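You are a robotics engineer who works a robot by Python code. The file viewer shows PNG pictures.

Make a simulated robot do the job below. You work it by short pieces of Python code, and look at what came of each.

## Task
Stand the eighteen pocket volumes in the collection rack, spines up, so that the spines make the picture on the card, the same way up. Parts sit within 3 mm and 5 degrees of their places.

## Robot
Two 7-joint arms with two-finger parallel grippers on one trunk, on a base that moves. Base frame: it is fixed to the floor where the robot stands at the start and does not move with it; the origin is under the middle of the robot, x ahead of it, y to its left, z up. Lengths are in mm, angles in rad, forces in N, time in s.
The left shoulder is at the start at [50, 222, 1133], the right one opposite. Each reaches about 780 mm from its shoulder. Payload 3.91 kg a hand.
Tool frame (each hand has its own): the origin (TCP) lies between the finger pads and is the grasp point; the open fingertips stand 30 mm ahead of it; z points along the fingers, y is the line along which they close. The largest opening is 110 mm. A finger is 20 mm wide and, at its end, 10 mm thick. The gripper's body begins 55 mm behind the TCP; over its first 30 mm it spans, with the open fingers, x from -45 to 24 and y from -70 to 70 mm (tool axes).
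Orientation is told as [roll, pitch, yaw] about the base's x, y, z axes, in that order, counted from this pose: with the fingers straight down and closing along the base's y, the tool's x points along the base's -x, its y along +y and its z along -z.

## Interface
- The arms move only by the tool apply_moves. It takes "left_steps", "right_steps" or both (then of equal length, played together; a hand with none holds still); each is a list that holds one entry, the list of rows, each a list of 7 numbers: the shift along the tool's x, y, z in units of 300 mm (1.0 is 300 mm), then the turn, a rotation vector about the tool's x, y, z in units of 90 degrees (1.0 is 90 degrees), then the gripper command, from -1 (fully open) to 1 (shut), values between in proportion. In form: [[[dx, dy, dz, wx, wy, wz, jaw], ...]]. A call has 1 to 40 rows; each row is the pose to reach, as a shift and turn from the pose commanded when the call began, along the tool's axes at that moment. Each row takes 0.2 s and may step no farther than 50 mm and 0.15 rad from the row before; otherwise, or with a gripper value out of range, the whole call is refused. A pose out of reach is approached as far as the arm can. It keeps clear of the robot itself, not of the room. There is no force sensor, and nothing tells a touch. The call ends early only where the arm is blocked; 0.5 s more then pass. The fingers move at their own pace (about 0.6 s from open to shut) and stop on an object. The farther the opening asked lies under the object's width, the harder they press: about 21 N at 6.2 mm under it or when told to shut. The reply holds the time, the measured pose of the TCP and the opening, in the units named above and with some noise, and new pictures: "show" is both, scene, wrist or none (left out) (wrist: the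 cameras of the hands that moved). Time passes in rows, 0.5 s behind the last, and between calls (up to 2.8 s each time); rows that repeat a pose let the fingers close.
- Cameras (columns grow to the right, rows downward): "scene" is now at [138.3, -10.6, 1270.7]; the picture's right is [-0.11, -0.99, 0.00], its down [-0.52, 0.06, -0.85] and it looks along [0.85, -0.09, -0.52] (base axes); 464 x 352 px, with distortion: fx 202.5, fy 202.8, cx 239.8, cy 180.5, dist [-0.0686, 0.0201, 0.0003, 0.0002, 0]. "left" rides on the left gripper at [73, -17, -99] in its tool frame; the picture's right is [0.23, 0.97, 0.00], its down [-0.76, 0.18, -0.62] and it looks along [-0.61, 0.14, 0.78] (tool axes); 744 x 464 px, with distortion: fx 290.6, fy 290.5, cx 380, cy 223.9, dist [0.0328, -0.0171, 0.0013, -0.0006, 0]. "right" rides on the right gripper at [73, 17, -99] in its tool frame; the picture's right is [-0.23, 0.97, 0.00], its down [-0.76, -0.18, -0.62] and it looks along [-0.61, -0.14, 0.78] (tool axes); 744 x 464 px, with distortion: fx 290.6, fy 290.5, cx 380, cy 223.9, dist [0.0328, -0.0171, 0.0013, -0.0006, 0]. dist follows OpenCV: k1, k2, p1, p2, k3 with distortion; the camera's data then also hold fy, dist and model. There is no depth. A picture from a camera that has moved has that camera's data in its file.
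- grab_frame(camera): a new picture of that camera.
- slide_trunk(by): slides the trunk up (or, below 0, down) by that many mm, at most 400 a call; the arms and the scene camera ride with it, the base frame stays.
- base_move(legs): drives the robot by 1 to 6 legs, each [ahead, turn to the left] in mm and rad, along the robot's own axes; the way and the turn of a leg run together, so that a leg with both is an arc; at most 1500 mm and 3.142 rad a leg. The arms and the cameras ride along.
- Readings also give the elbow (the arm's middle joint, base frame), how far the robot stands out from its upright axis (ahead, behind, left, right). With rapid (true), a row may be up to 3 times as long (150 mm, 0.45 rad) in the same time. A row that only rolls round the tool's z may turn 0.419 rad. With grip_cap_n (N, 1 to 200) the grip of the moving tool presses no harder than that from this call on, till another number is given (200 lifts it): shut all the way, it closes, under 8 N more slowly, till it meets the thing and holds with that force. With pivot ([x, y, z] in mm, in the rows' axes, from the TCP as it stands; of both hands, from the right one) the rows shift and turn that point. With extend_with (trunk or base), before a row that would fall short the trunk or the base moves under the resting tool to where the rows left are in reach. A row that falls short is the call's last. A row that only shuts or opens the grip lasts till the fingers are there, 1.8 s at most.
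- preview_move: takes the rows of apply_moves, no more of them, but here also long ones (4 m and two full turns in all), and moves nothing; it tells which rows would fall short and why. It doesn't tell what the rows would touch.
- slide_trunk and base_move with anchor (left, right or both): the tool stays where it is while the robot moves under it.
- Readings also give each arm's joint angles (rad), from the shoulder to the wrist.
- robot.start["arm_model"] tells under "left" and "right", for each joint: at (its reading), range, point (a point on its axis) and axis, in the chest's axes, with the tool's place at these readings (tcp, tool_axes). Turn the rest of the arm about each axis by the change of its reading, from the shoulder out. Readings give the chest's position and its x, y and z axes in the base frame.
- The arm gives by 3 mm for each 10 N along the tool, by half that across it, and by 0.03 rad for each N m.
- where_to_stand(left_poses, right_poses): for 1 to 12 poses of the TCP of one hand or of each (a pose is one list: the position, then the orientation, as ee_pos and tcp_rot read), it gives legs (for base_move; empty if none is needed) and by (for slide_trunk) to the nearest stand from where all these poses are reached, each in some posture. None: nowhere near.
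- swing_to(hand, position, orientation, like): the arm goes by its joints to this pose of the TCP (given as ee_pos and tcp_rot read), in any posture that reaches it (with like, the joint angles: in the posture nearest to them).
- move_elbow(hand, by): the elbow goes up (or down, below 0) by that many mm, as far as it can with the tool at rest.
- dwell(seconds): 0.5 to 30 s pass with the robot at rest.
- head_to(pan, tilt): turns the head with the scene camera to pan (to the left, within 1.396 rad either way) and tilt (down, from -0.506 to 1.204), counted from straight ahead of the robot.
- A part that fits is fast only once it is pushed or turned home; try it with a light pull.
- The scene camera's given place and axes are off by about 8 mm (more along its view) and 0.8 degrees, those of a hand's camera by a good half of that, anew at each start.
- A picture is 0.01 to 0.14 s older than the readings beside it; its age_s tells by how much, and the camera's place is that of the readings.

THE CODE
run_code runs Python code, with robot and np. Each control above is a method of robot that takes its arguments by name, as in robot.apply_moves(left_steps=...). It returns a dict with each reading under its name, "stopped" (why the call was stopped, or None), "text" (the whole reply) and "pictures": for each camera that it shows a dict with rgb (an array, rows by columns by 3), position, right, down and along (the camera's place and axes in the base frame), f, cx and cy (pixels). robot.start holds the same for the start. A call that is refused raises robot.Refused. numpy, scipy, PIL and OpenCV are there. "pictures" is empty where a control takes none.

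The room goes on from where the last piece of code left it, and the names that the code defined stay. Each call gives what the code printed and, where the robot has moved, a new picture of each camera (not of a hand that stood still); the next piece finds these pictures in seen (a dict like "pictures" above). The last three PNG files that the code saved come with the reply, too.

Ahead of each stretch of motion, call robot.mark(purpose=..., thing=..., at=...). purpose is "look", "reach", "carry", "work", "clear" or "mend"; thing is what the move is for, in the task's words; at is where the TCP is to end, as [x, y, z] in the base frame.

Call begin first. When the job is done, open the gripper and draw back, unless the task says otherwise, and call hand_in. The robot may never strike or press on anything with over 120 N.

Request:
begin()

```text
The code runs in /workdir/runs/start0.
clock: 0.0
left_ee_pos: [305.6, 150.8, 1171.1]
left_tcp_rot: [0.0, -0.002, 0.0]
left_gripper_width: 109.8
left_joint angles: [2.265, 0.771, -1.532, 2.0, 2.257, -1.813, 1.326]
left_elbow: [225.6, 416.5, 1280.3]
right_ee_pos: [321.6, -114.5, 1172.6]
right_tcp_rot: [0.001, 0.001, -0.001]
right_gripper_width: 109.8
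right_joint angles: [1.927, 0.576, -1.155, 1.906, -1.04, 2.011, -1.625]
right_elbow: [290.0, -369.4, 1230.8]
trunk travel left (down, up): [-375.0, 107.0]
robot x, y, heading: [-0.2, 3.2, -0.002]
stands out: [370.0, 293.0, 475.0, 436.0]
chest position: [-0.2, 0.2, 1133.8]
chest axes: [[1.0, 0.0, 0.0], [0.0, 1.0, 0.0], [0.0, 0.0, 1.0]]
head pan, tilt: [-0.108, 0.545]
at 0 s; pictures: scene, right, left
```

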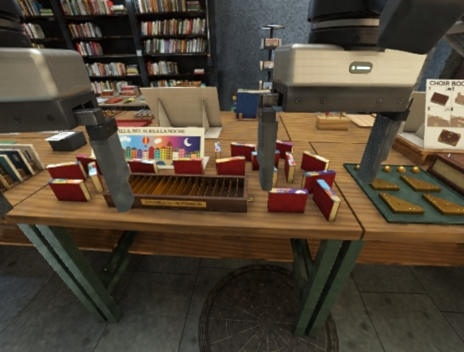

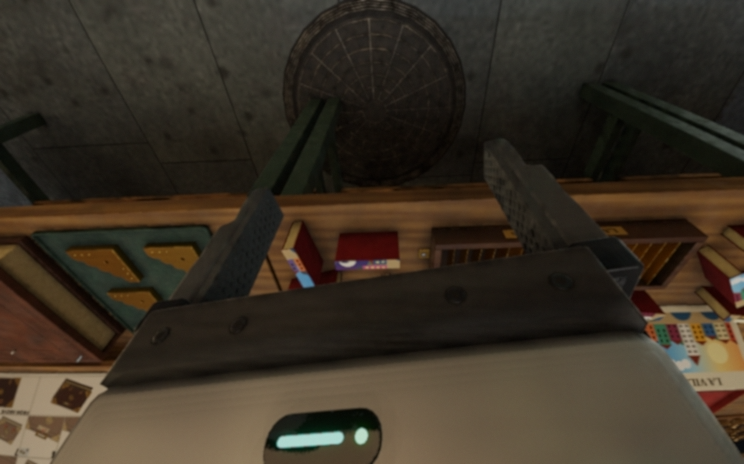

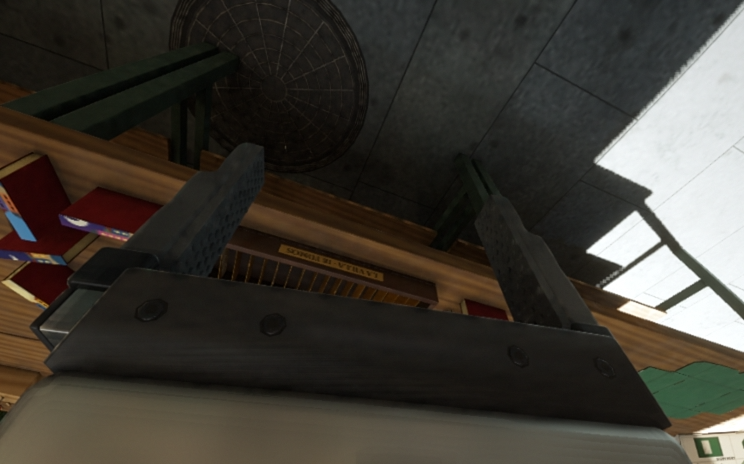

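```python
import numpy as np, cv2, json
from PIL import Image
s=robot.start
for k,v in s.items():
    if k not in('pictures',): print(k, v)
for c,p in s['pictures'].items():
    print(c,{k:(v if k!='rgb' else v.shape) for k,v in p.items()})
im=Image.fromarray(s['pictures']['scene']['rgb'])
im.crop((0,100,380,260)).resize((1520,640),Image.LANCZOS).save('a.png')
```

```text
stopped None
text clock: 0.0
left_ee_pos: [305.6, 150.8, 1171.1]
left_tcp_rot: [0.0, -0.002, 0.0]
left_gripper_width: 109.8
left_joint angles: [2.265, 0.771, -1.532, 2.0, 2.257, -1.813, 1.326]
left_elbow: [225.6, 416.5, 1280.3]
right_ee_pos: [321.6, -114.5, 1172.6]
right_tcp_rot: [0.001, 0.001, -0.001]
right_gripper_width: 109.8
right_joint angles: [1.927, 0.576, -1.155, 1.906, -1.04, 2.011, -1.625]
right_elbow: [290.0, -369.4, 1230.8]
trunk travel left (down, up): [-375.0, 107.0]
robot x, y, heading: [-0.2, 3.2, -0.002]
stands out: [370.0, 293.0, 475.0, 436.0]
chest position: [-0.2, 0.2, 1133.8]
chest axes: [[1.0, 0.0, 0.0], [0.0, 1.0, 0.0], [0.0, 0.0, 1.0]]
head pan, tilt: [-0.108, 0.545]
clock 0.0
left_ee_pos [305.6, 150.8, 1171.1]
left_tcp_rot [0.0, -0.002, 0.0]
left_gripper_width 109.8
left_joint angles [2.265, 0.771, -1.532, 2.0, 2.257, -1.813, 1.326]
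left_elbow [225.6, 416.5, 1280.3]
right_ee_pos [321.6, -114.5, 1172.6]
right_tcp_rot [0.001, 0.001, -0.001]
right_gripper_width 109.8
right_joint angles [1.927, 0.576, -1.155, 1.906, -1.04, 2.011, -1.625]
right_elbow [290.0, -369.4, 1230.8]
trunk travel left (down, up) [-375.0, 107.0]
robot x, y, heading [-0.2, 3.2, -0.002]
stands out [370.0, 293.0, 475.0, 436.0]
chest position [-0.2, 0.2, 1133.8]
chest axes [[1.0, 0.0, 0.0], [0.0, 1.0, 0.0], [0.0, 0.0, 1.0]]
head pan, tilt [-0.108, 0.545]
arm_model {'left': {'at': [2.26509, 0.77091, -1.5331, 1.99927, 2.25654, -1.81357, 1.32593], 'range': [[-1.15192, 2.96706], [-0.40143, 2.56563], [-2.56563, 2.56563], [0.03491, 2.51327], [-2.86234, 2.86234], [-2.00713, 2.00713], [-3.00197, 3.00197]], 'point': [[50.0, 157.8, 0.0], [50.0, 222.2, 0.0], [99.2, 284.4, 41.0], [224.3, 415.2, 146.1], [260.3, 335.2, 180.6], [306.4, 150.8, 227.7], [306.4, 150.8, 172.7]], 'axis': [[0.0, -1.0, 0.0], [-0.6399, 0.0, 0.7685], [-0.5513, -0.6967, -0.459], [0.6596, -0.027, -0.7512], [-0.2357, 0.9415, -0.2408], [-0.9701, -0.2428, 0.0], [-0.0001, 0.0004, 1.0]], 'slides': [False, False, False, False, False, False, False], 'tcp': [306.4, 150.7, 37.7], 'tool_axes': [[-1.0, -0.0005, -0.0001], [-0.0005, 1.0, -0.0004], [0.0001, -0.0004, -1.0]]}, 'right': {'at': [1.92667, 0.57561, -1.15506, 1.90555, -1.04091, 2.00992, -1.62543], 'range': [[-1.15192, 2.96706], [-0.40143, 2.56563], [-2.56563, 2.56563], [0.03491, 2.51327], [-2.86234, 2.86234], [-2.00713, 2.00713], [-3.00197, 3.00197]], 'point': [[50.0, -157.8, 0.0], [50.0, -222.2, 0.0], [120.2, -270.8, 26.1], [290.5, -368.9, 98.0], [312.1, -290.8, 146.4], [321.8, -113.9, 229.7], [321.8, -113.8, 174.7]], 'axis': [[0.0, -1.0, 0.0], [0.3484, 0.0, -0.9373], [0.7863, -0.5443, 0.2923], [-0.5248, -0.3388, 0.7809], [0.0495,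 0.9036, 0.4254], [-0.9985, 0.0548, -0.0001], [0.0001, 0.0003, -1.0]], 'slides': [False, False, False, False, False, False, False], 'tcp': [321.8, -113.8, 39.7], 'tool_axes': [[-1.0, 0.0001, -0.0001], [0.0001, 1.0, 0.0003], [0.0001, 0.0003, -1.0]]}}
scene {'position': array([ 138.3,  -10.6, 1270.7]), 'right': array([-0.1076, -0.9942,  0.    ]), 'down': array([-0.5156,  0.0558, -0.855 ]), 'along': array([ 0.85  , -0.092 , -0.5186]), 'f': 202.5, 'cx': 239.8, 'cy': 180.5, 'fy': 202.8, 'dist': array([-0.0686,  0.0201,  0.0003,  0.0002,  0.    ]), 'model': 'radial', 'age_s': 0.041, 'rgb': (352, 464, 3)}
right {'position': array([ 246.3,  -96.1, 1271.3]), 'right': array([2.271e-01, 9.738e-01, 1.000e-04]), 'down': array([ 0.7607, -0.1776,  0.6244]), 'along': array([ 0.608 , -0.1418, -0.7811]), 'f': 290.6, 'cx': 380.0, 'cy': 223.9, 'fy': 290.5, 'dist': array([ 0.0328, -0.0171,  0.0013, -0.0006,  0.    ]), 'model': 'radial', 'age_s': 0.043, 'rgb': (464, 744, 3)}
left {'position': array([ 232.5,  133.8, 1269.7]), 'right': array([-2.278e-01,  9.737e-01, -7.000e-04]), 'down': array([0.7625, 0.1789, 0.6216]), 'along': array([ 0.6054,  0.141 , -0.7832]), 'f': 290.6, 'cx': 380.0, 'cy': 223.9, 'fy': 290.5, 'dist': array([ 0.0328, -0.0171,  0.0013, -0.0006,  0.    ]), 'model': 'radial', 'age_s': 0.02, 'rgb': (464, 744, 3)}
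at 0 s; pictures: a.png
```

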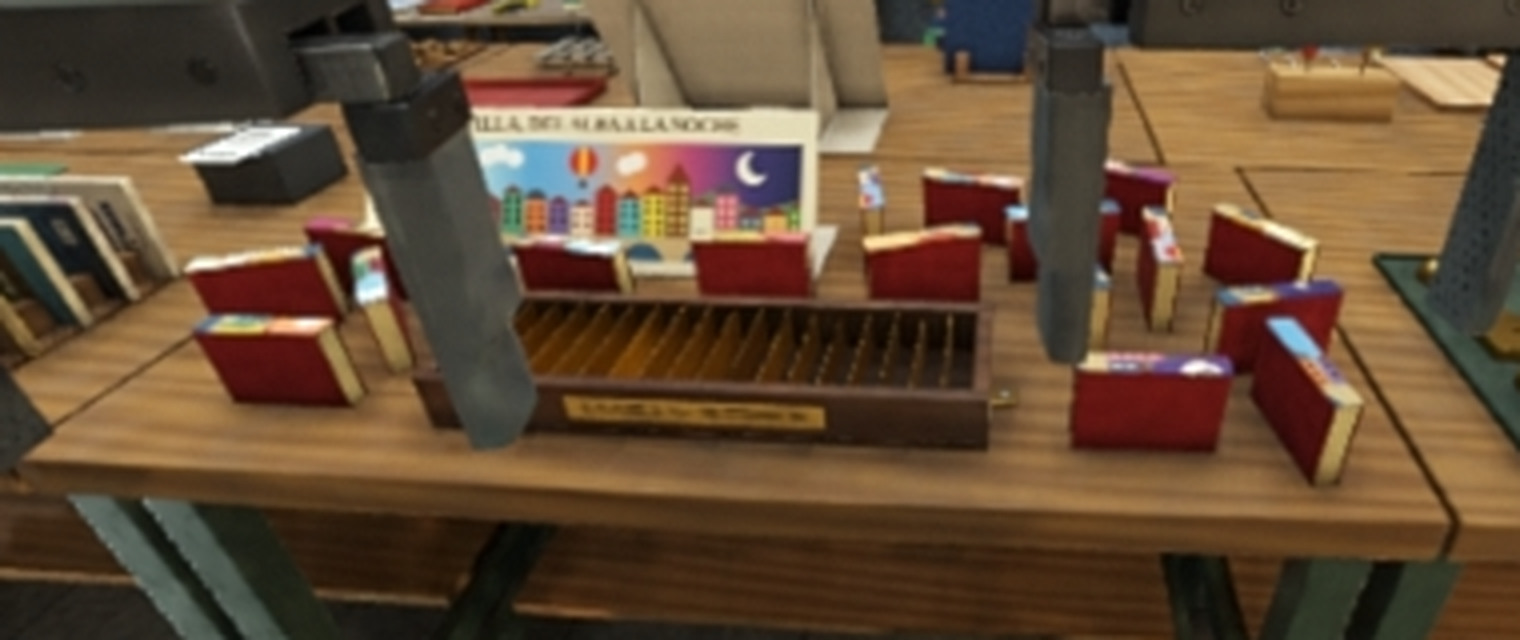

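```python
from scipy.spatial.transform import Rotation as Rot
np.set_printoptions(precision=1,suppress=True,linewidth=160)
def KD(p):
    return np.array([[p['f'],0,p['cx']],[0,p.get('fy',p['f']),p['cy']],[0,0,1.]]), np.array(p['dist'],float)
def RC(p):
    R=np.array([p['right'],p['down'],p['along']],float)
    u,_,vt=np.linalg.svd(R); return u@vt
def rays(p,uv):
    K,D=KD(p); uv=np.array(uv,float).reshape(-1,1,2)
    n=cv2.undistortPointsIter(uv,K,D,None,None,(3,50,1e-9)).reshape(-1,2)
    d=np.c_[n,np.ones(len(n))]@RC(p)
    return d/np.linalg.norm(d,axis=1)[:,None]
def onz(p,uv,z):
    d=rays(p,uv); o=np.array(p['position'],float)
    return o+d*((z-o[2])/d[:,2])[:,None]
def proj(p,X):
    K,D=KD(p); X=np.array(X,float).reshape(-1,3)
    c=(X-p['position'])@RC(p).T
    x=c[:,0]/c[:,2]; y=c[:,1]/c[:,2]; r2=x*x+y*y
    k=1+D[0]*r2+D[1]*r2*r2
    xd=x*k+2*D[2]*x*y+D[3]*(r2+2*x*x); yd=y*k+D[2]*(r2+2*y*y)+2*D[3]*x*y
    return np.c_[K[0,0]*xd+K[0,2],K[1,1]*yd+K[1,2]]
def tri(obs):
    A=np.zeros((3,3)); b=np.zeros(3); L=[]
    for p,uv in obs:
        d=rays(p,[uv])[0]; M=np.eye(3)-np.outer(d,d); A+=M; b+=M@p['position']; L.append((M,p['position']))
    X=np.linalg.solve(A,b)
    return X,[round(float(np.linalg.norm(M@(X-o))),1) for M,o in L]
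def zoom(p,box,k,name,grid=True):
    from PIL import ImageDraw
    rgb=p['rgb'] if isinstance(p,dict) else p
    im=Image.fromarray(rgb).crop(box).resize((int((box[2]-box[0])*k),int((box[3]-box[1])*k)),Image.BICUBIC)
    if grid:
        d=ImageDraw.Draw(im); st=10 if k>=5 else 20
        for x in range((box[0]//st+1)*st,box[2],st):
            X=(x-box[0]+.5)*k; d.line([X,0,X,6],fill='cyan'); d.text((X-8,7),str(x),fill='cyan')
        for y in range((box[1]//st+1)*st,box[3],st):
            Y=(y-box[1]+.5)*k; d.line([0,Y,6,Y],fill='cyan'); d.text((8,Y-5),str(y),fill='cyan')
    im.save(name)
S0=s['pictures']
zoom(S0['scene'],(220,130,360,240),8,'a.png')
zoom(S0['right'],(260,200,460,300),6,'b.png')
zoom(S0['left'],(0,130,200,320),5,'c.png')
```

```text
at 0 s; pictures: a.png, b.png, c.png
```

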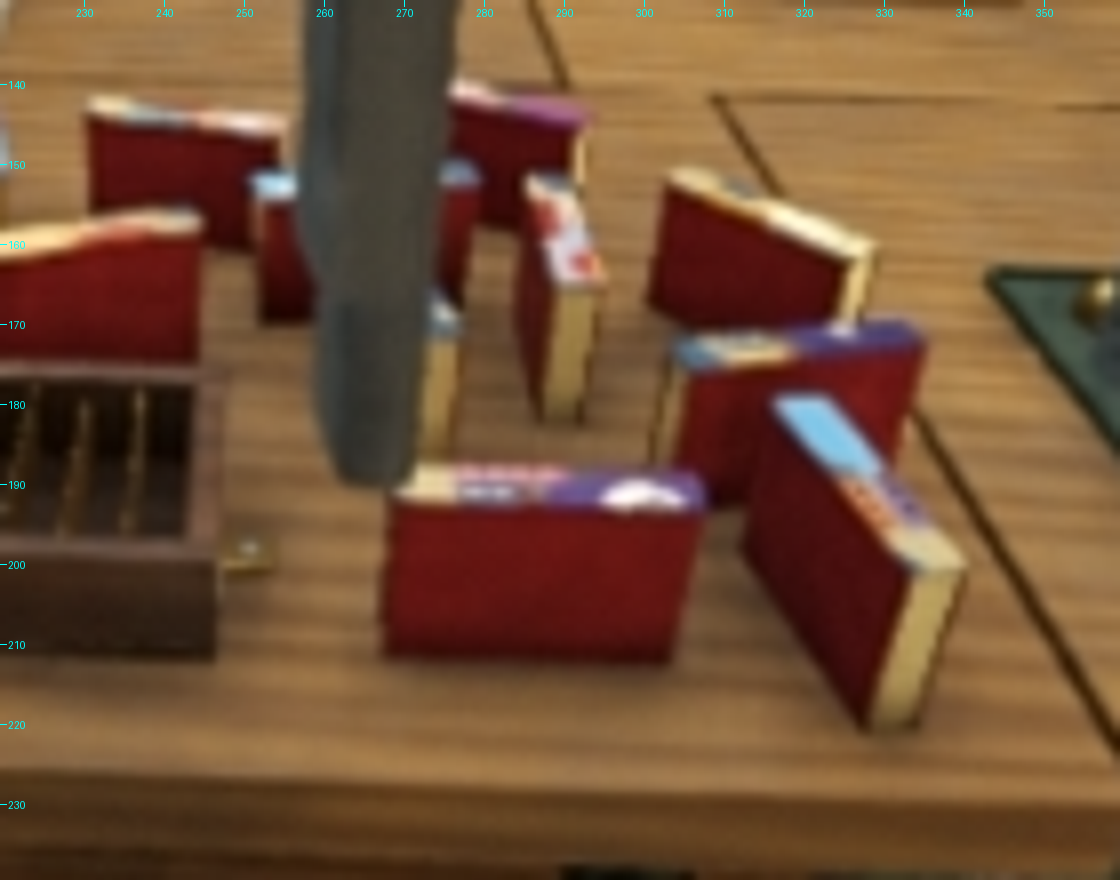

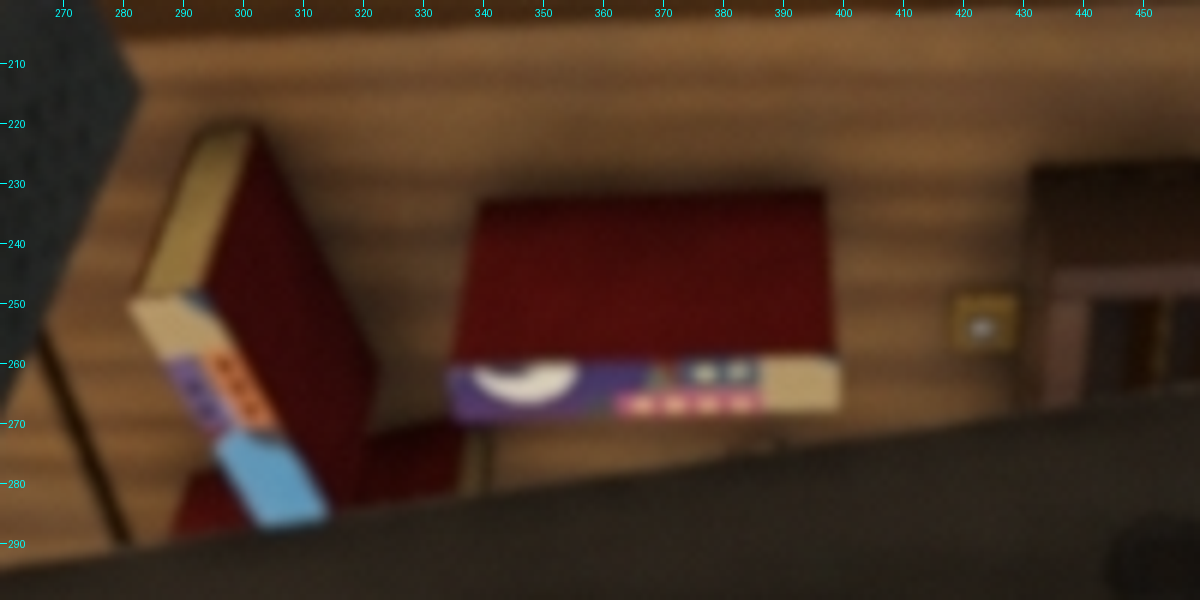

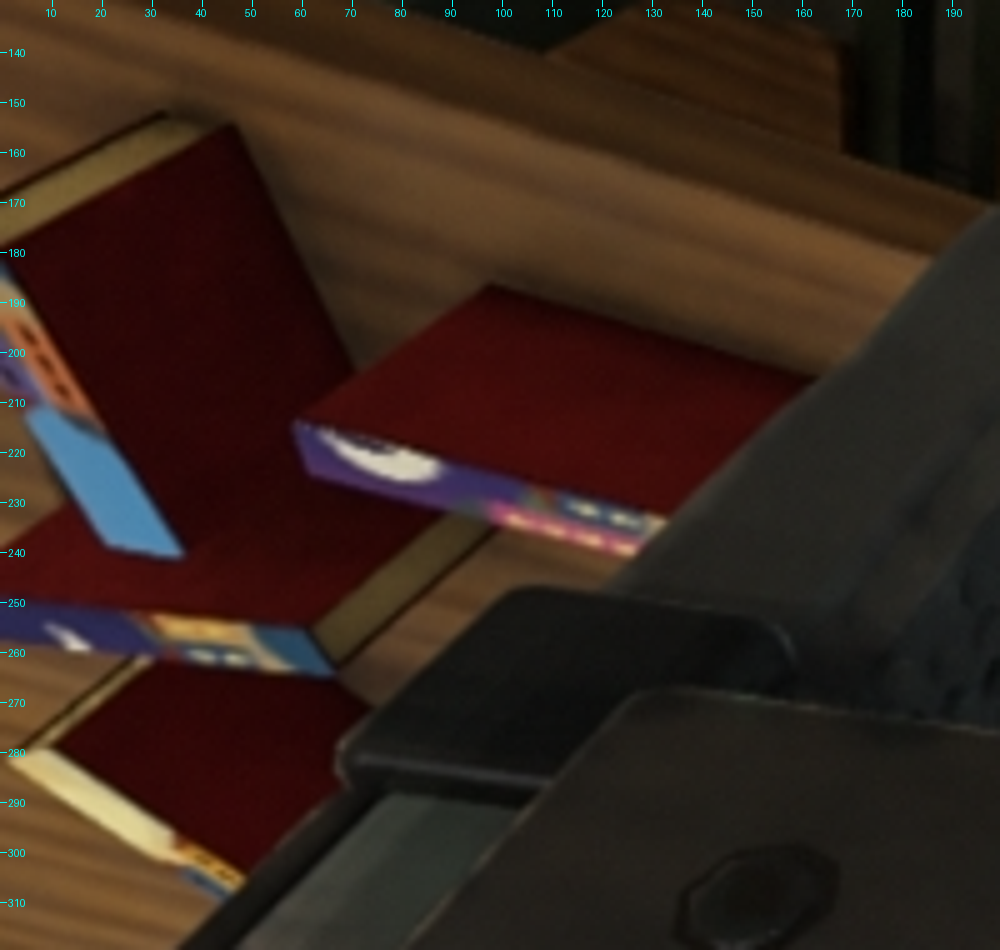

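```python
sc,ri,le=S0['scene'],S0['right'],S0['left']
print('moon near-top-right',tri([(sc,(307.5,192.8)),(ri,(334,260.5)),(le,(58,214))]))
print('moon near-bot-right',tri([(sc,(303,212.3)),(ri,(339.5,233)),(le,(98,186.5))]))
print('moon near-top-left',tri([(sc,(268,192)),(ri,(399.3,258.5))]))
print('moon near-bot-left',tri([(sc,(267.3,211.5)),(ri,(396.7,230.5))]))
print('blue far-left',tri([(sc,(316,179.5)),(ri,(314,285.5)),(le,(36.5,241))]))
print('blue near-bot-left',tri([(sc,(327.5,220.5)),(ri,(302.5,220.5)),(le,(46.5,154))]))
zoom(S0['scene'],(30,115,260,230),6,'a.png')
zoom(S0['right'],(420,200,744,420),4,'b.png')
zoom(S0['left'],(200,200,540,340),4,'c.png')
```

```text
moon near-top-right (array([ 563. , -241.7,  949.6]), [9.2, 8.3, 4.8])
moon near-bot-right (array([ 563.8, -240.9,  879.6]), [9.6, 7.2, 5.6])
moon near-top-left (array([ 549.5, -132.5,  976.6]), [6.3, 6.3])
moon near-bot-left (array([ 546.5, -133.7,  915.9]), [5.4, 5.4])
blue far-left (array([ 621.4, -294. ,  950. ]), [12.3, 14.6, 6.8])
blue near-bot-left (array([ 519.4, -293.2,  882.1]), [9.9, 6.1, 6.5])
at 0 s; pictures: a.png, b.png, c.png
```

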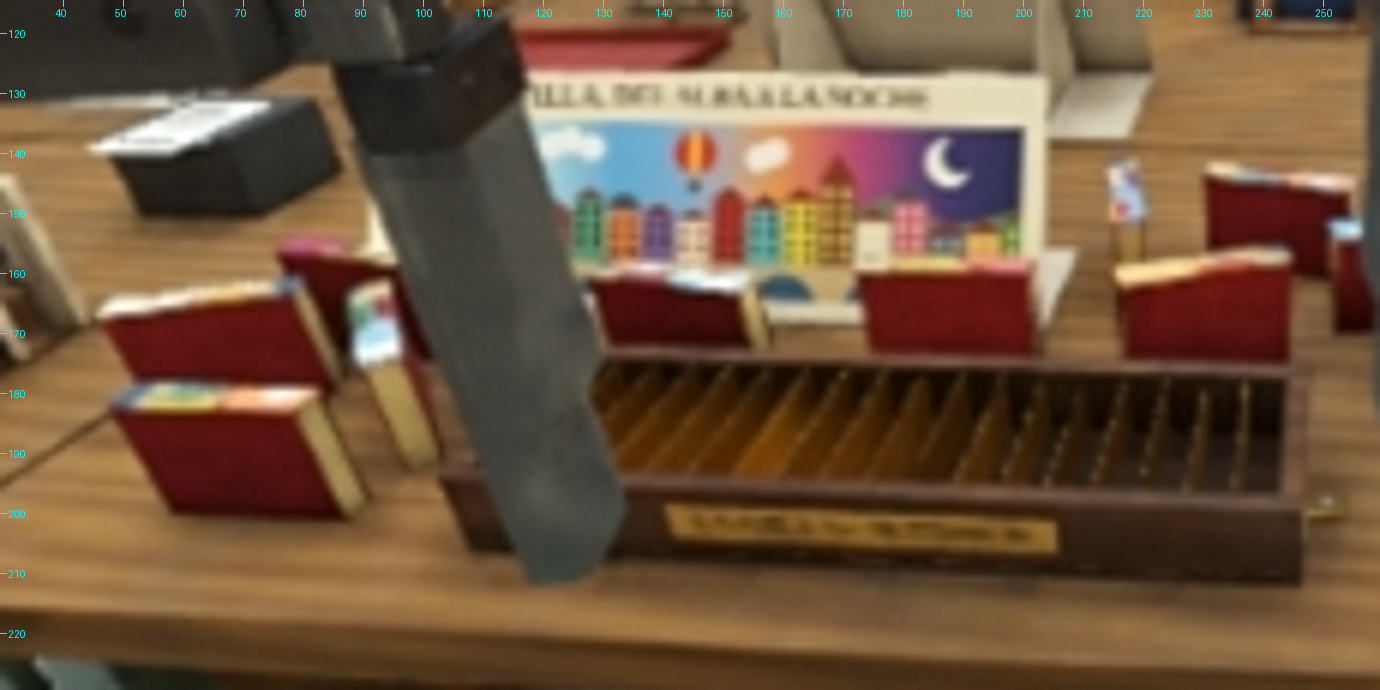

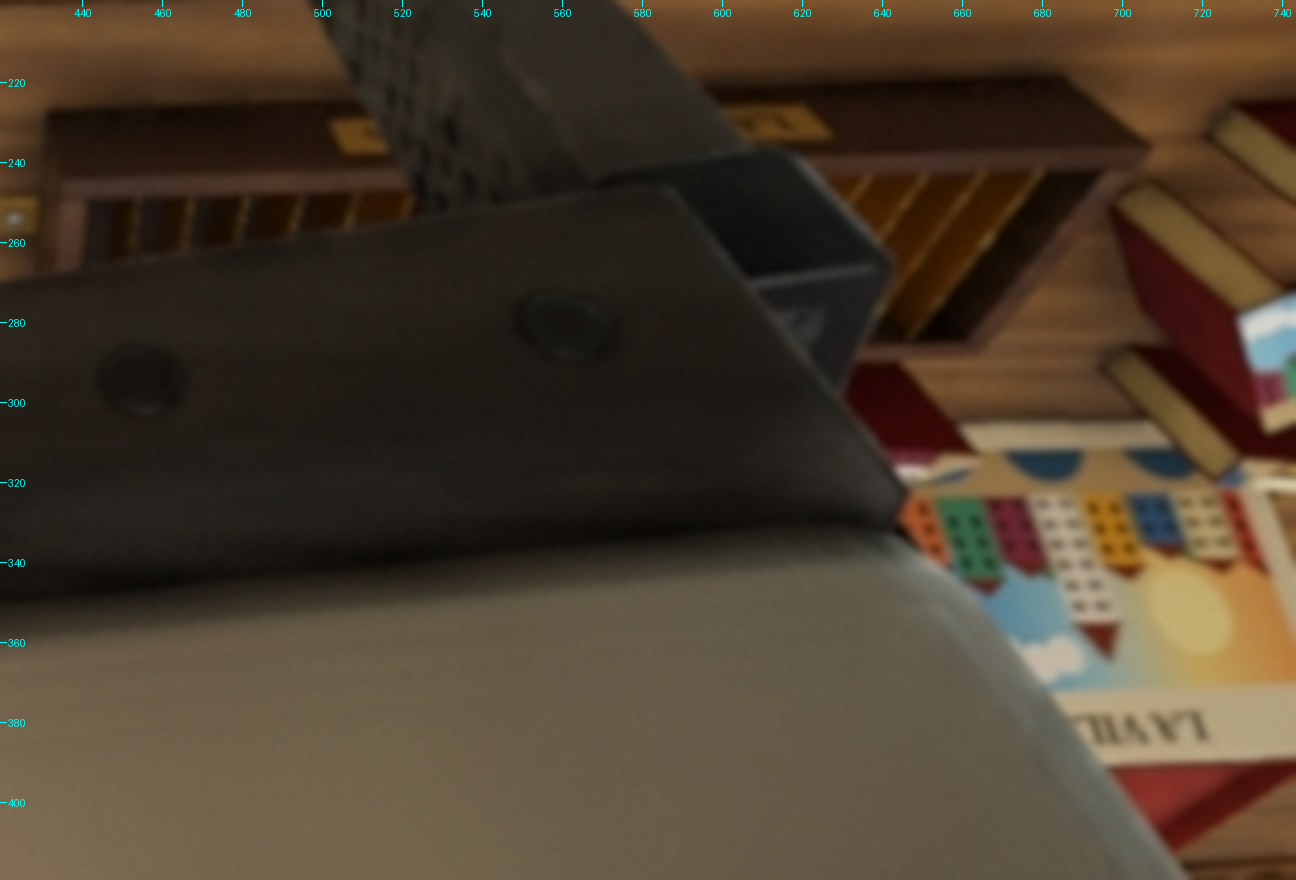

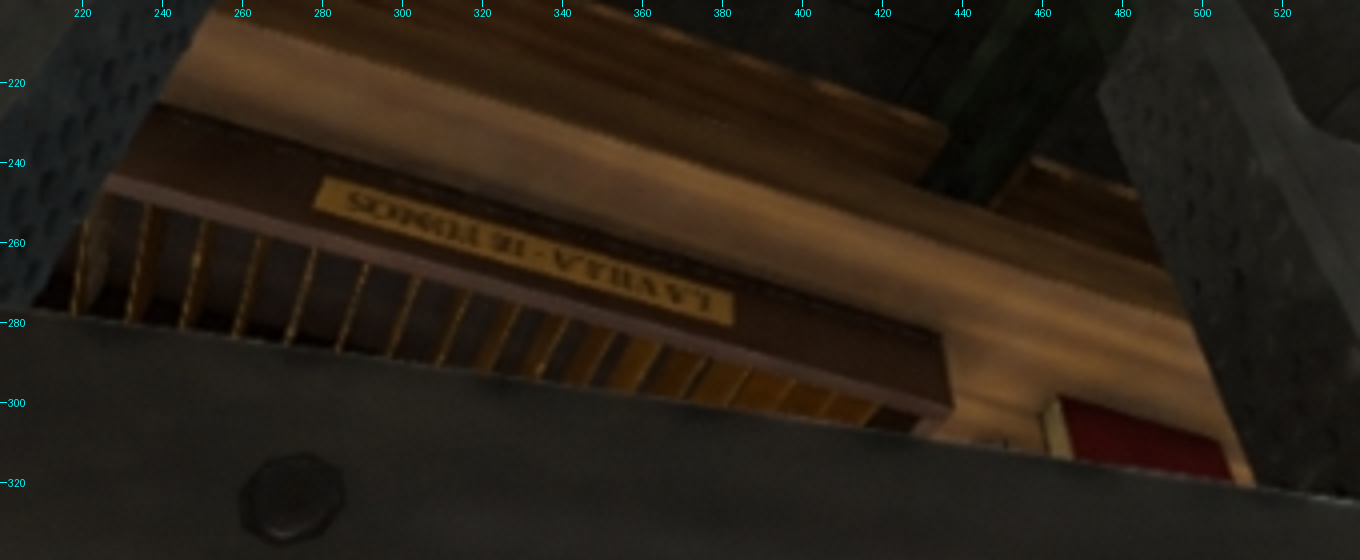

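```python
print('rack FL bottom',tri([(sc,(108,206)),(ri,(686,218)),(le,(435,283))]))
print('rack FL top',tri([(sc,(103,193.5)),(ri,(707.5,236)),(le,(438,302))]))
print('leftbook corner',tri([(sc,(88,201)),(ri,(727,224.5)),(le,(464,298.5))]))
for z in (880,900):
  print(z)
  print('rack bottom',onz(sc,[(108,206),(246.3,211.5)],z), onz(ri,[(686,218),(431,227)],z))
  print('table edge',onz(sc,[(30,216),(220,225),(350,229.5)],z))
  print('rack top',onz(sc,[(103,193.5),(247,197),(247,175)],z+45))
  bk={'a':[(48,180.5),(81,180)],'b':[(47,166),(78,162)],'c':[(92,173),(91,162)],'d':[(76,156),(95,158)],'e':[(128,159),(154,161.5)],'f':[(172,158.5),(201,158.5)],'g':[(216,160),(244,157)],'h':[(216.5,141),(217.5,151)],'i':[(230.5,142.5),(255,145)],'j':[(251,152.5),(279,151)],'k':[(275,140.5),(292.5,143.5)],'l':[(288,151.5),(292,164.5)],'m':[(304.5,151.5),(327,160.5)],'n':[(304,173.5),(335,171.5)],'o':[(268.5,190),(307,190.5)],'p':[(319.5,179),(336.5,200.5)],'q':[(274,170),(270,158)]}
  for k,v in bk.items():
    X=onz(sc,v,z+70); print(k,X.mean(0),np.linalg.norm(X[0]-X[1]).round(0),np.degrees(np.arctan2(*(X[1]-X[0])[1::-1])).round(0))
```

```text
rack FL bottom (array([669.8, 351.6, 871.4]), [6.9, 5.8, 2.5])
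rack FL top (array([671.7, 351.4, 917.5]), [7.8, 6.7, 2.4])
leftbook corner (array([703.2, 430.7, 871.6]), [7.5, 6.6, 2.1])
880
rack bottom [[669.6 350.2 880. ]
 [600.1 -80.  880. ]] [[654.1 334.3 880. ]
 [577.7 -82.4 880. ]]
table edge [[ 642.3  571.4  880. ]
 [ 551.2   -0.7  880. ]
 [ 493.1 -348.7  880. ]]
rack top [[ 674.   352.2  925. ]
 [ 611.   -82.8  925. ]
 [ 738.5 -100.5  925. ]]
a [726.1 490.1 950. ] 110.0 -95.0
b [852.8 574.4 950. ] 103.0 -78.0
c [811.5 447.4 950. ] 103.0 29.0
d [907.9 520.3 950. ] 96.0 -109.0
e [848.6 284.3 950. ] 112.0 -108.0
f [843.2 114.1 950. ] 110.0 -97.0
g [824.9 -48.9 950. ] 107.0 -82.0
h [959.2  -1.3 950. ] 116.0 -178.0
i [ 970.4 -112.8  950. ] 111.0 -112.0
j [ 873.2 -192.1  950. ] 115.0 -88.0
k [ 973.5 -298.6  950. ] 81.0 -123.0
l [ 809.4 -273.4  950. ] 116.0 169.0
m [ 815.6 -377.7  950. ] 103.0 -150.0
n [ 686.3 -335.5  950. ] 110.0 -89.0
o [ 596.3 -197.2  950. ] 110.0 -98.0
p [ 590.3 -314.2  950. ] 112.0 178.0
q [ 766.1 -193.   950. ] 95.0 -5.0
900
rack bottom [[642.4 331.7 900. ]
 [576.4 -76.5 900. ]] [[633.2 312.3 900. ]
 [560.8 -83.1 900. ]]
table edge [[ 616.5  541.6  900. ]
 [ 530.    -1.2  900. ]
 [ 475.  -331.4  900. ]]
rack top [[643.  331.2 945. ]
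 [583.6 -78.6 945. ]
 [703.8 -95.3 945. ]]
a [689.5 458.9 970. ] 103.0 -95.0
b [808.2 537.9 970. ] 96.0 -78.0
c [769.5 418.8 970. ] 97.0 29.0
d [859.9 487.2 970. ] 90.0 -109.0
e [804.3 265.9 970. ] 105.0 -108.0
f [799.3 106.4 970. ] 103.0 -97.0
g [782.  -46.5 970. ] 100.0 -82.0
h [908.   -1.8 970. ] 109.0 -178.0
i [ 918.5 -106.5  970. ] 104.0 -112.0
j [ 827.4 -180.8  970. ] 108.0 -88.0
k [ 921.4 -280.6  970. ] 76.0 -123.0
l [ 767.5 -257.   970. ] 109.0 169.0
m [ 773.4 -354.8  970. ] 97.0 -150.0
n [ 652.1 -315.2  970. ] 103.0 -89.0
o [ 567.7 -185.6  970. ] 103.0 -98.0
p [ 562.1 -295.2  970. ] 105.0 178.0
q [ 726.9 -181.6  970. ] 89.0 -5.0
at 0 s; pictures: none, as the robot has not moved
```

```python
zoom(sc,(0,190,464,352),3,'a.png')
zoom(ri,(200,0,744,240),2.5,'b.png')
zoom(le,(0,0,744,280),2,'c.png')
print(onz(sc,[(300,335),(318,338),(118,318),(108,322)],0))
print(onz(ri,[(338,98),(310,100),(583,88),(605,80)],0))
print(onz(le,[(240,62),(212,44),(462,154),(474,154)],0))
for P in ([[973,-290,935,0,0,1.0]],[[970,-113,935,0,0,1.2]],[[660,130,935,0,0,-0.16]]):
    print(robot.where_to_stand(right_poses=P))
```

```text
[[ 572.2 -387.9    0. ]
 [ 546.1 -479.8    0. ]
 [ 761.3  637.6    0. ]
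 [ 743.8  687.4    0. ]]
[[ 545.5 -344.3    0. ]
 [ 527.  -460.1    0. ]
 [ 736.6  631.8    0. ]
 [ 724.8  710.8    0. ]]
[[ 563.2 -341.     0. ]
 [ 525.8 -437.4    0. ]
 [ 720.3  640.3    0. ]
 [ 707.7  694.7    0. ]]
{'stopped': None, 'text': 'legs: [[375.0, 0.0], [0.0, 0.262]]\nby: 0.0', 'legs': [[375.0, 0.0], [0.0, 0.262]], 'by': 0.0, 'pictures': {}}
{'stopped': None, 'text': 'legs: [[0.0, 0.38], [403.9, 0.0], [0.0, 0.143]]\nby: 0.0', 'legs': [[0.0, 0.38], [403.9, 0.0], [0.0, 0.143]], 'by': 0.0, 'pictures': {}}
{'stopped': None, 'text': 'legs: [[0.0, 0.588], [270.4, 0.0], [0.0, -0.588]]\nby: 0.0', 'legs': [[0.0, 0.588], [270.4, 0.0], [0.0, -0.588]], 'by': 0.0, 'pictures': {}}
at 0 s; pictures: scene, a.png, b.png, c.png
```

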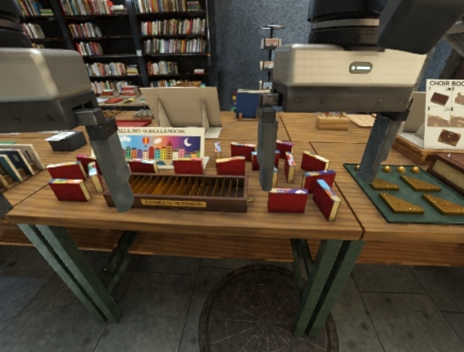

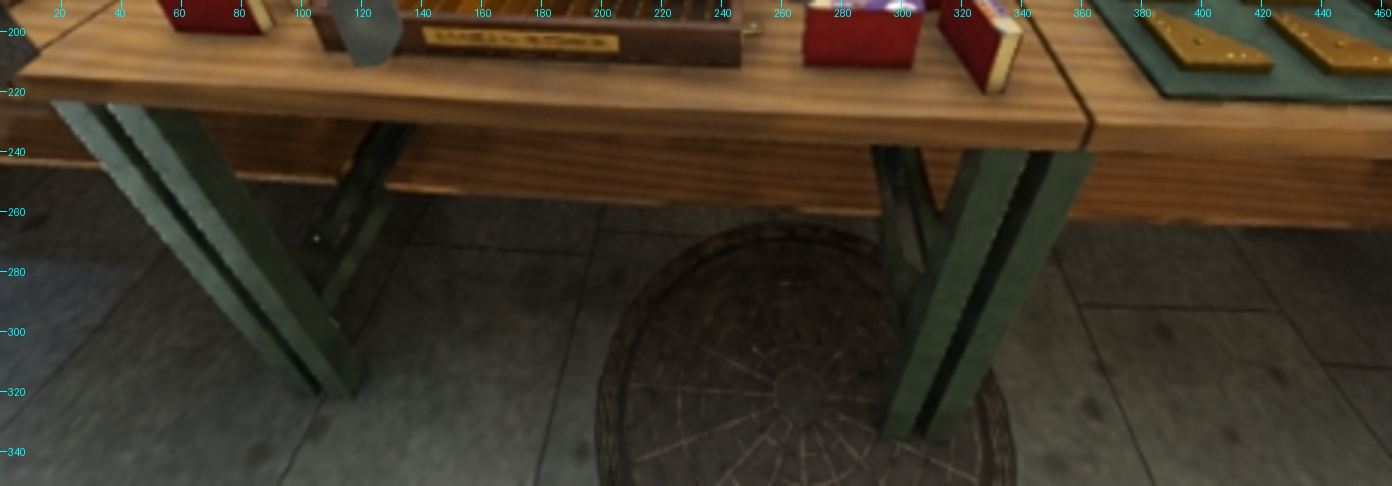

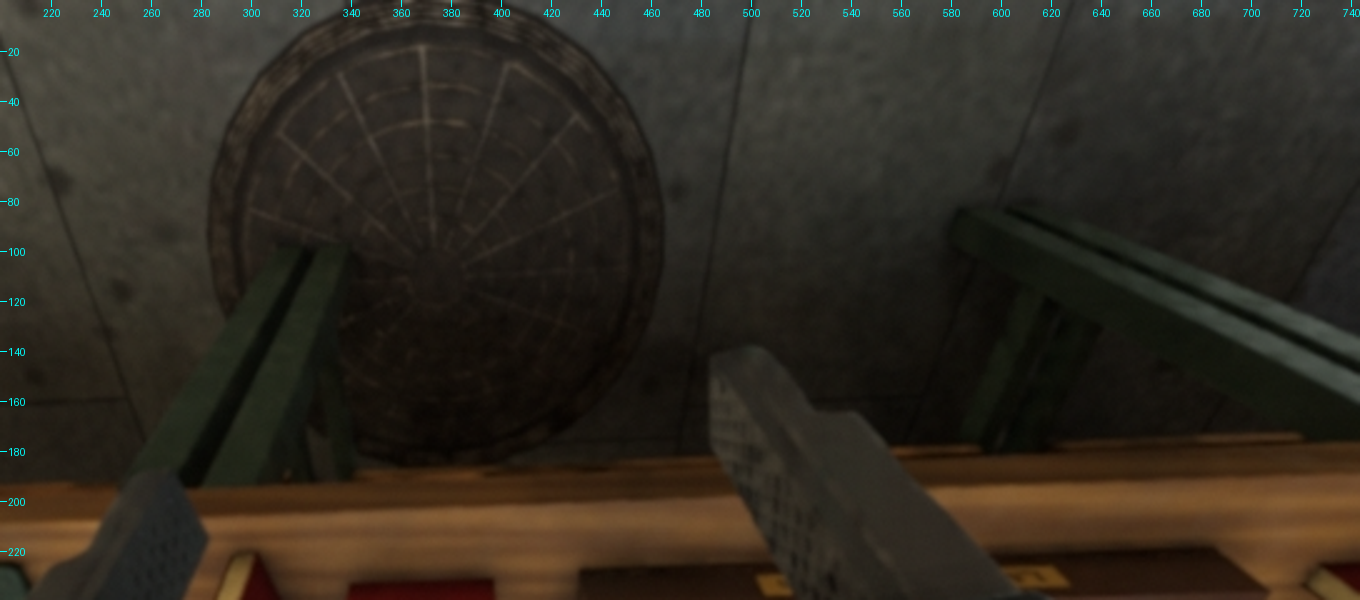

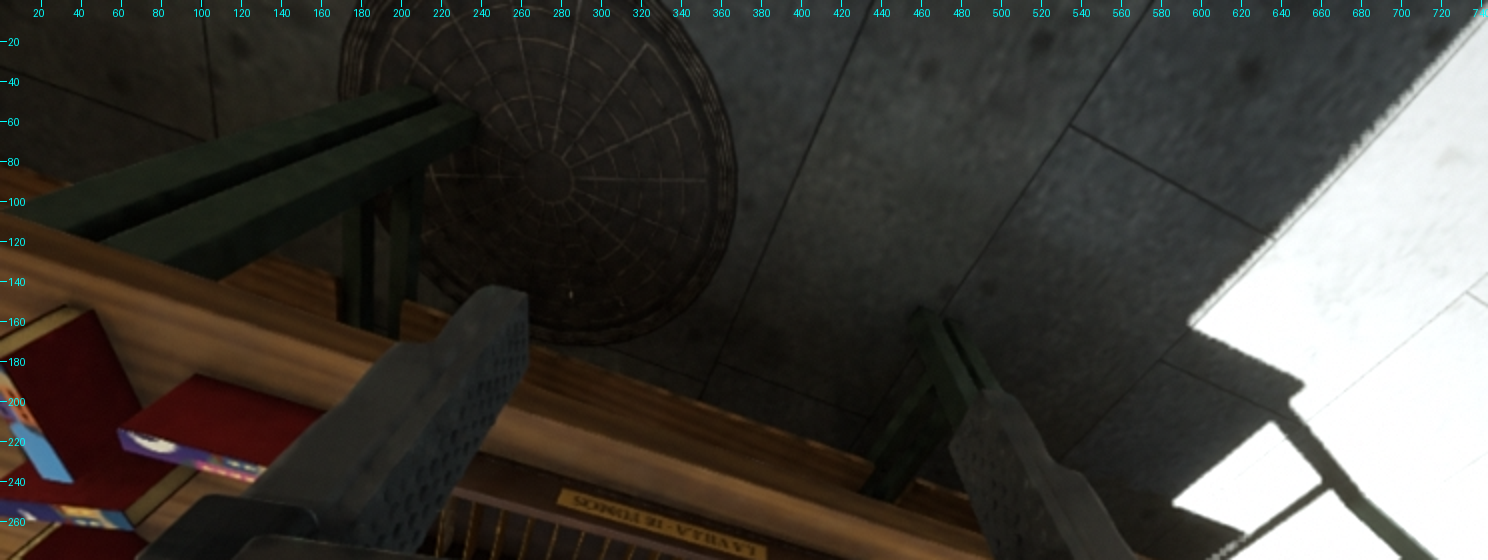

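```python
def avg_frame(cam,n=6):
    ps=[robot.grab_frame(camera=cam)['pictures'][cam] for _ in range(n)]
    p=dict(ps[0]); p['rgb']=np.clip(np.mean([q['rgb'].astype(float) for q in ps],0)+.5,0,255).astype(np.uint8)
    for k in('position','right','down','along'): p[k]=np.mean([q[k] for q in ps],0)
    p['spread']=np.std([q['position'] for q in ps],0); p['spread_a']=np.std([q['along'] for q in ps],0)
    return p
V={}
for c in('scene','left','right'):
    V['s0_'+c]=avg_frame(c); print(c,V['s0_'+c]['position'],V['s0_'+c]['spread'],V['s0_'+c]['spread_a']*1000)
r=robot.grab_frame(camera='scene'); print(r['text'])
robot.mark(purpose='look',thing='the floor between the table legs and the pocket volumes',at=[321.6,-114.5,1172.6])
r=robot.head_to(pan=0.0,tilt=1.0); print(r['text'])
p=r['pictures']['scene']; print({k:v for k,v in p.items() if k!='rgb'})
zoom(p,(0,0,464,352),2.5,'a.png')
```

```text
scene [ 138.3  -10.6 1270.7] [0. 0. 0.] [0. 0. 0.]
left [ 232.5  133.8 1269.7] [0. 0. 0.] [0. 0. 0.]
right [ 246.3  -96.1 1271.3] [0. 0. 0.] [0. 0. 0.]
taken
clock: 1.3
left_ee_pos: [305.6, 150.8, 1171.1]
left_tcp_rot: [0.0, -0.002, 0.0]
left_gripper_width: 109.8
left_joint angles: [2.265, 0.771, -1.532, 2.0, 2.257, -1.813, 1.326]
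left_elbow: [225.6, 416.5, 1280.3]
right_ee_pos: [321.6, -114.5, 1172.6]
right_tcp_rot: [0.001, 0.001, -0.001]
right_gripper_width: 109.8
right_joint angles: [1.927, 0.576, -1.155, 1.906, -1.04, 2.011, -1.625]
right_elbow: [290.0, -369.4, 1230.8]
trunk travel left (down, up): [-375.0, 107.0]
robot x, y, heading: [-0.2, 3.2, -0.002]
stands out: [370.0, 293.0, 475.0, 436.0]
chest position: [-0.2, 0.2, 1133.8]
chest axes: [[1.0, 0.0, 0.0], [0.0, 1.0, 0.0], [0.0, 0.0, 1.0]]
head pan, tilt: [0.002, 1.0]
{'position': array([ 115.4,    0.1, 1230.5]), 'right': array([ 0., -1.,  0.]), 'down': array([-0.8, -0. , -0.5]), 'along': array([ 0.5,  0. , -0.8]), 'f': 202.5, 'cx': 239.8, 'cy': 180.5, 'fy': 202.8, 'dist': array([-0.1,  0. ,  0. ,  0. ,  0. ]), 'model': 'radial', 'age_s': 0.014}
at 1 s; pictures: scene, a.png
```

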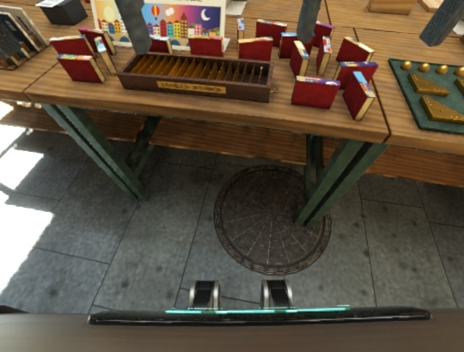

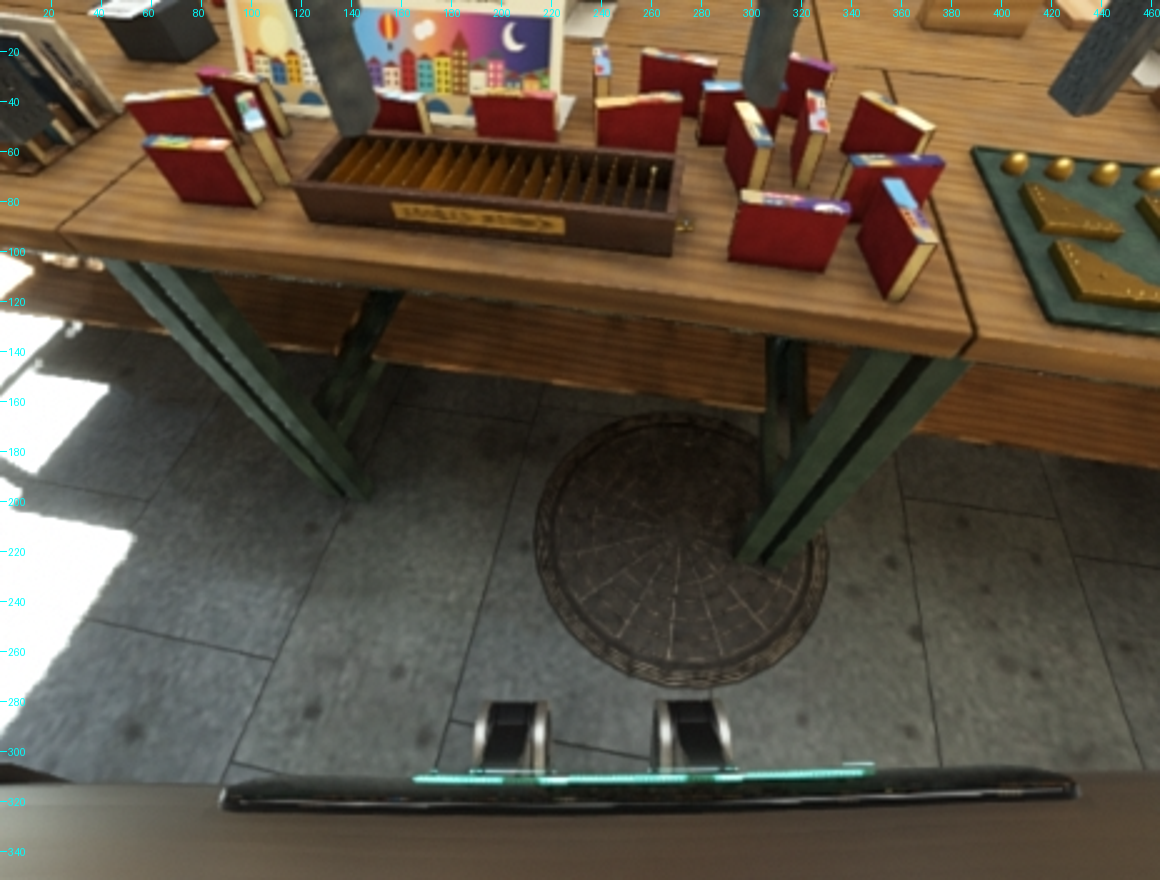

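```python
V['s1_scene']=avg_frame('scene')
sc1=V['s1_scene']
zoom(sc1,(10,0,230,130),6,'a.png')
zoom(sc1,(220,0,400,150),7,'b.png')
zoom(V['s0_right'],(0,160,744,464),2,'c.png')
```

```text
at 1 s; pictures: a.png, b.png, c.png
```

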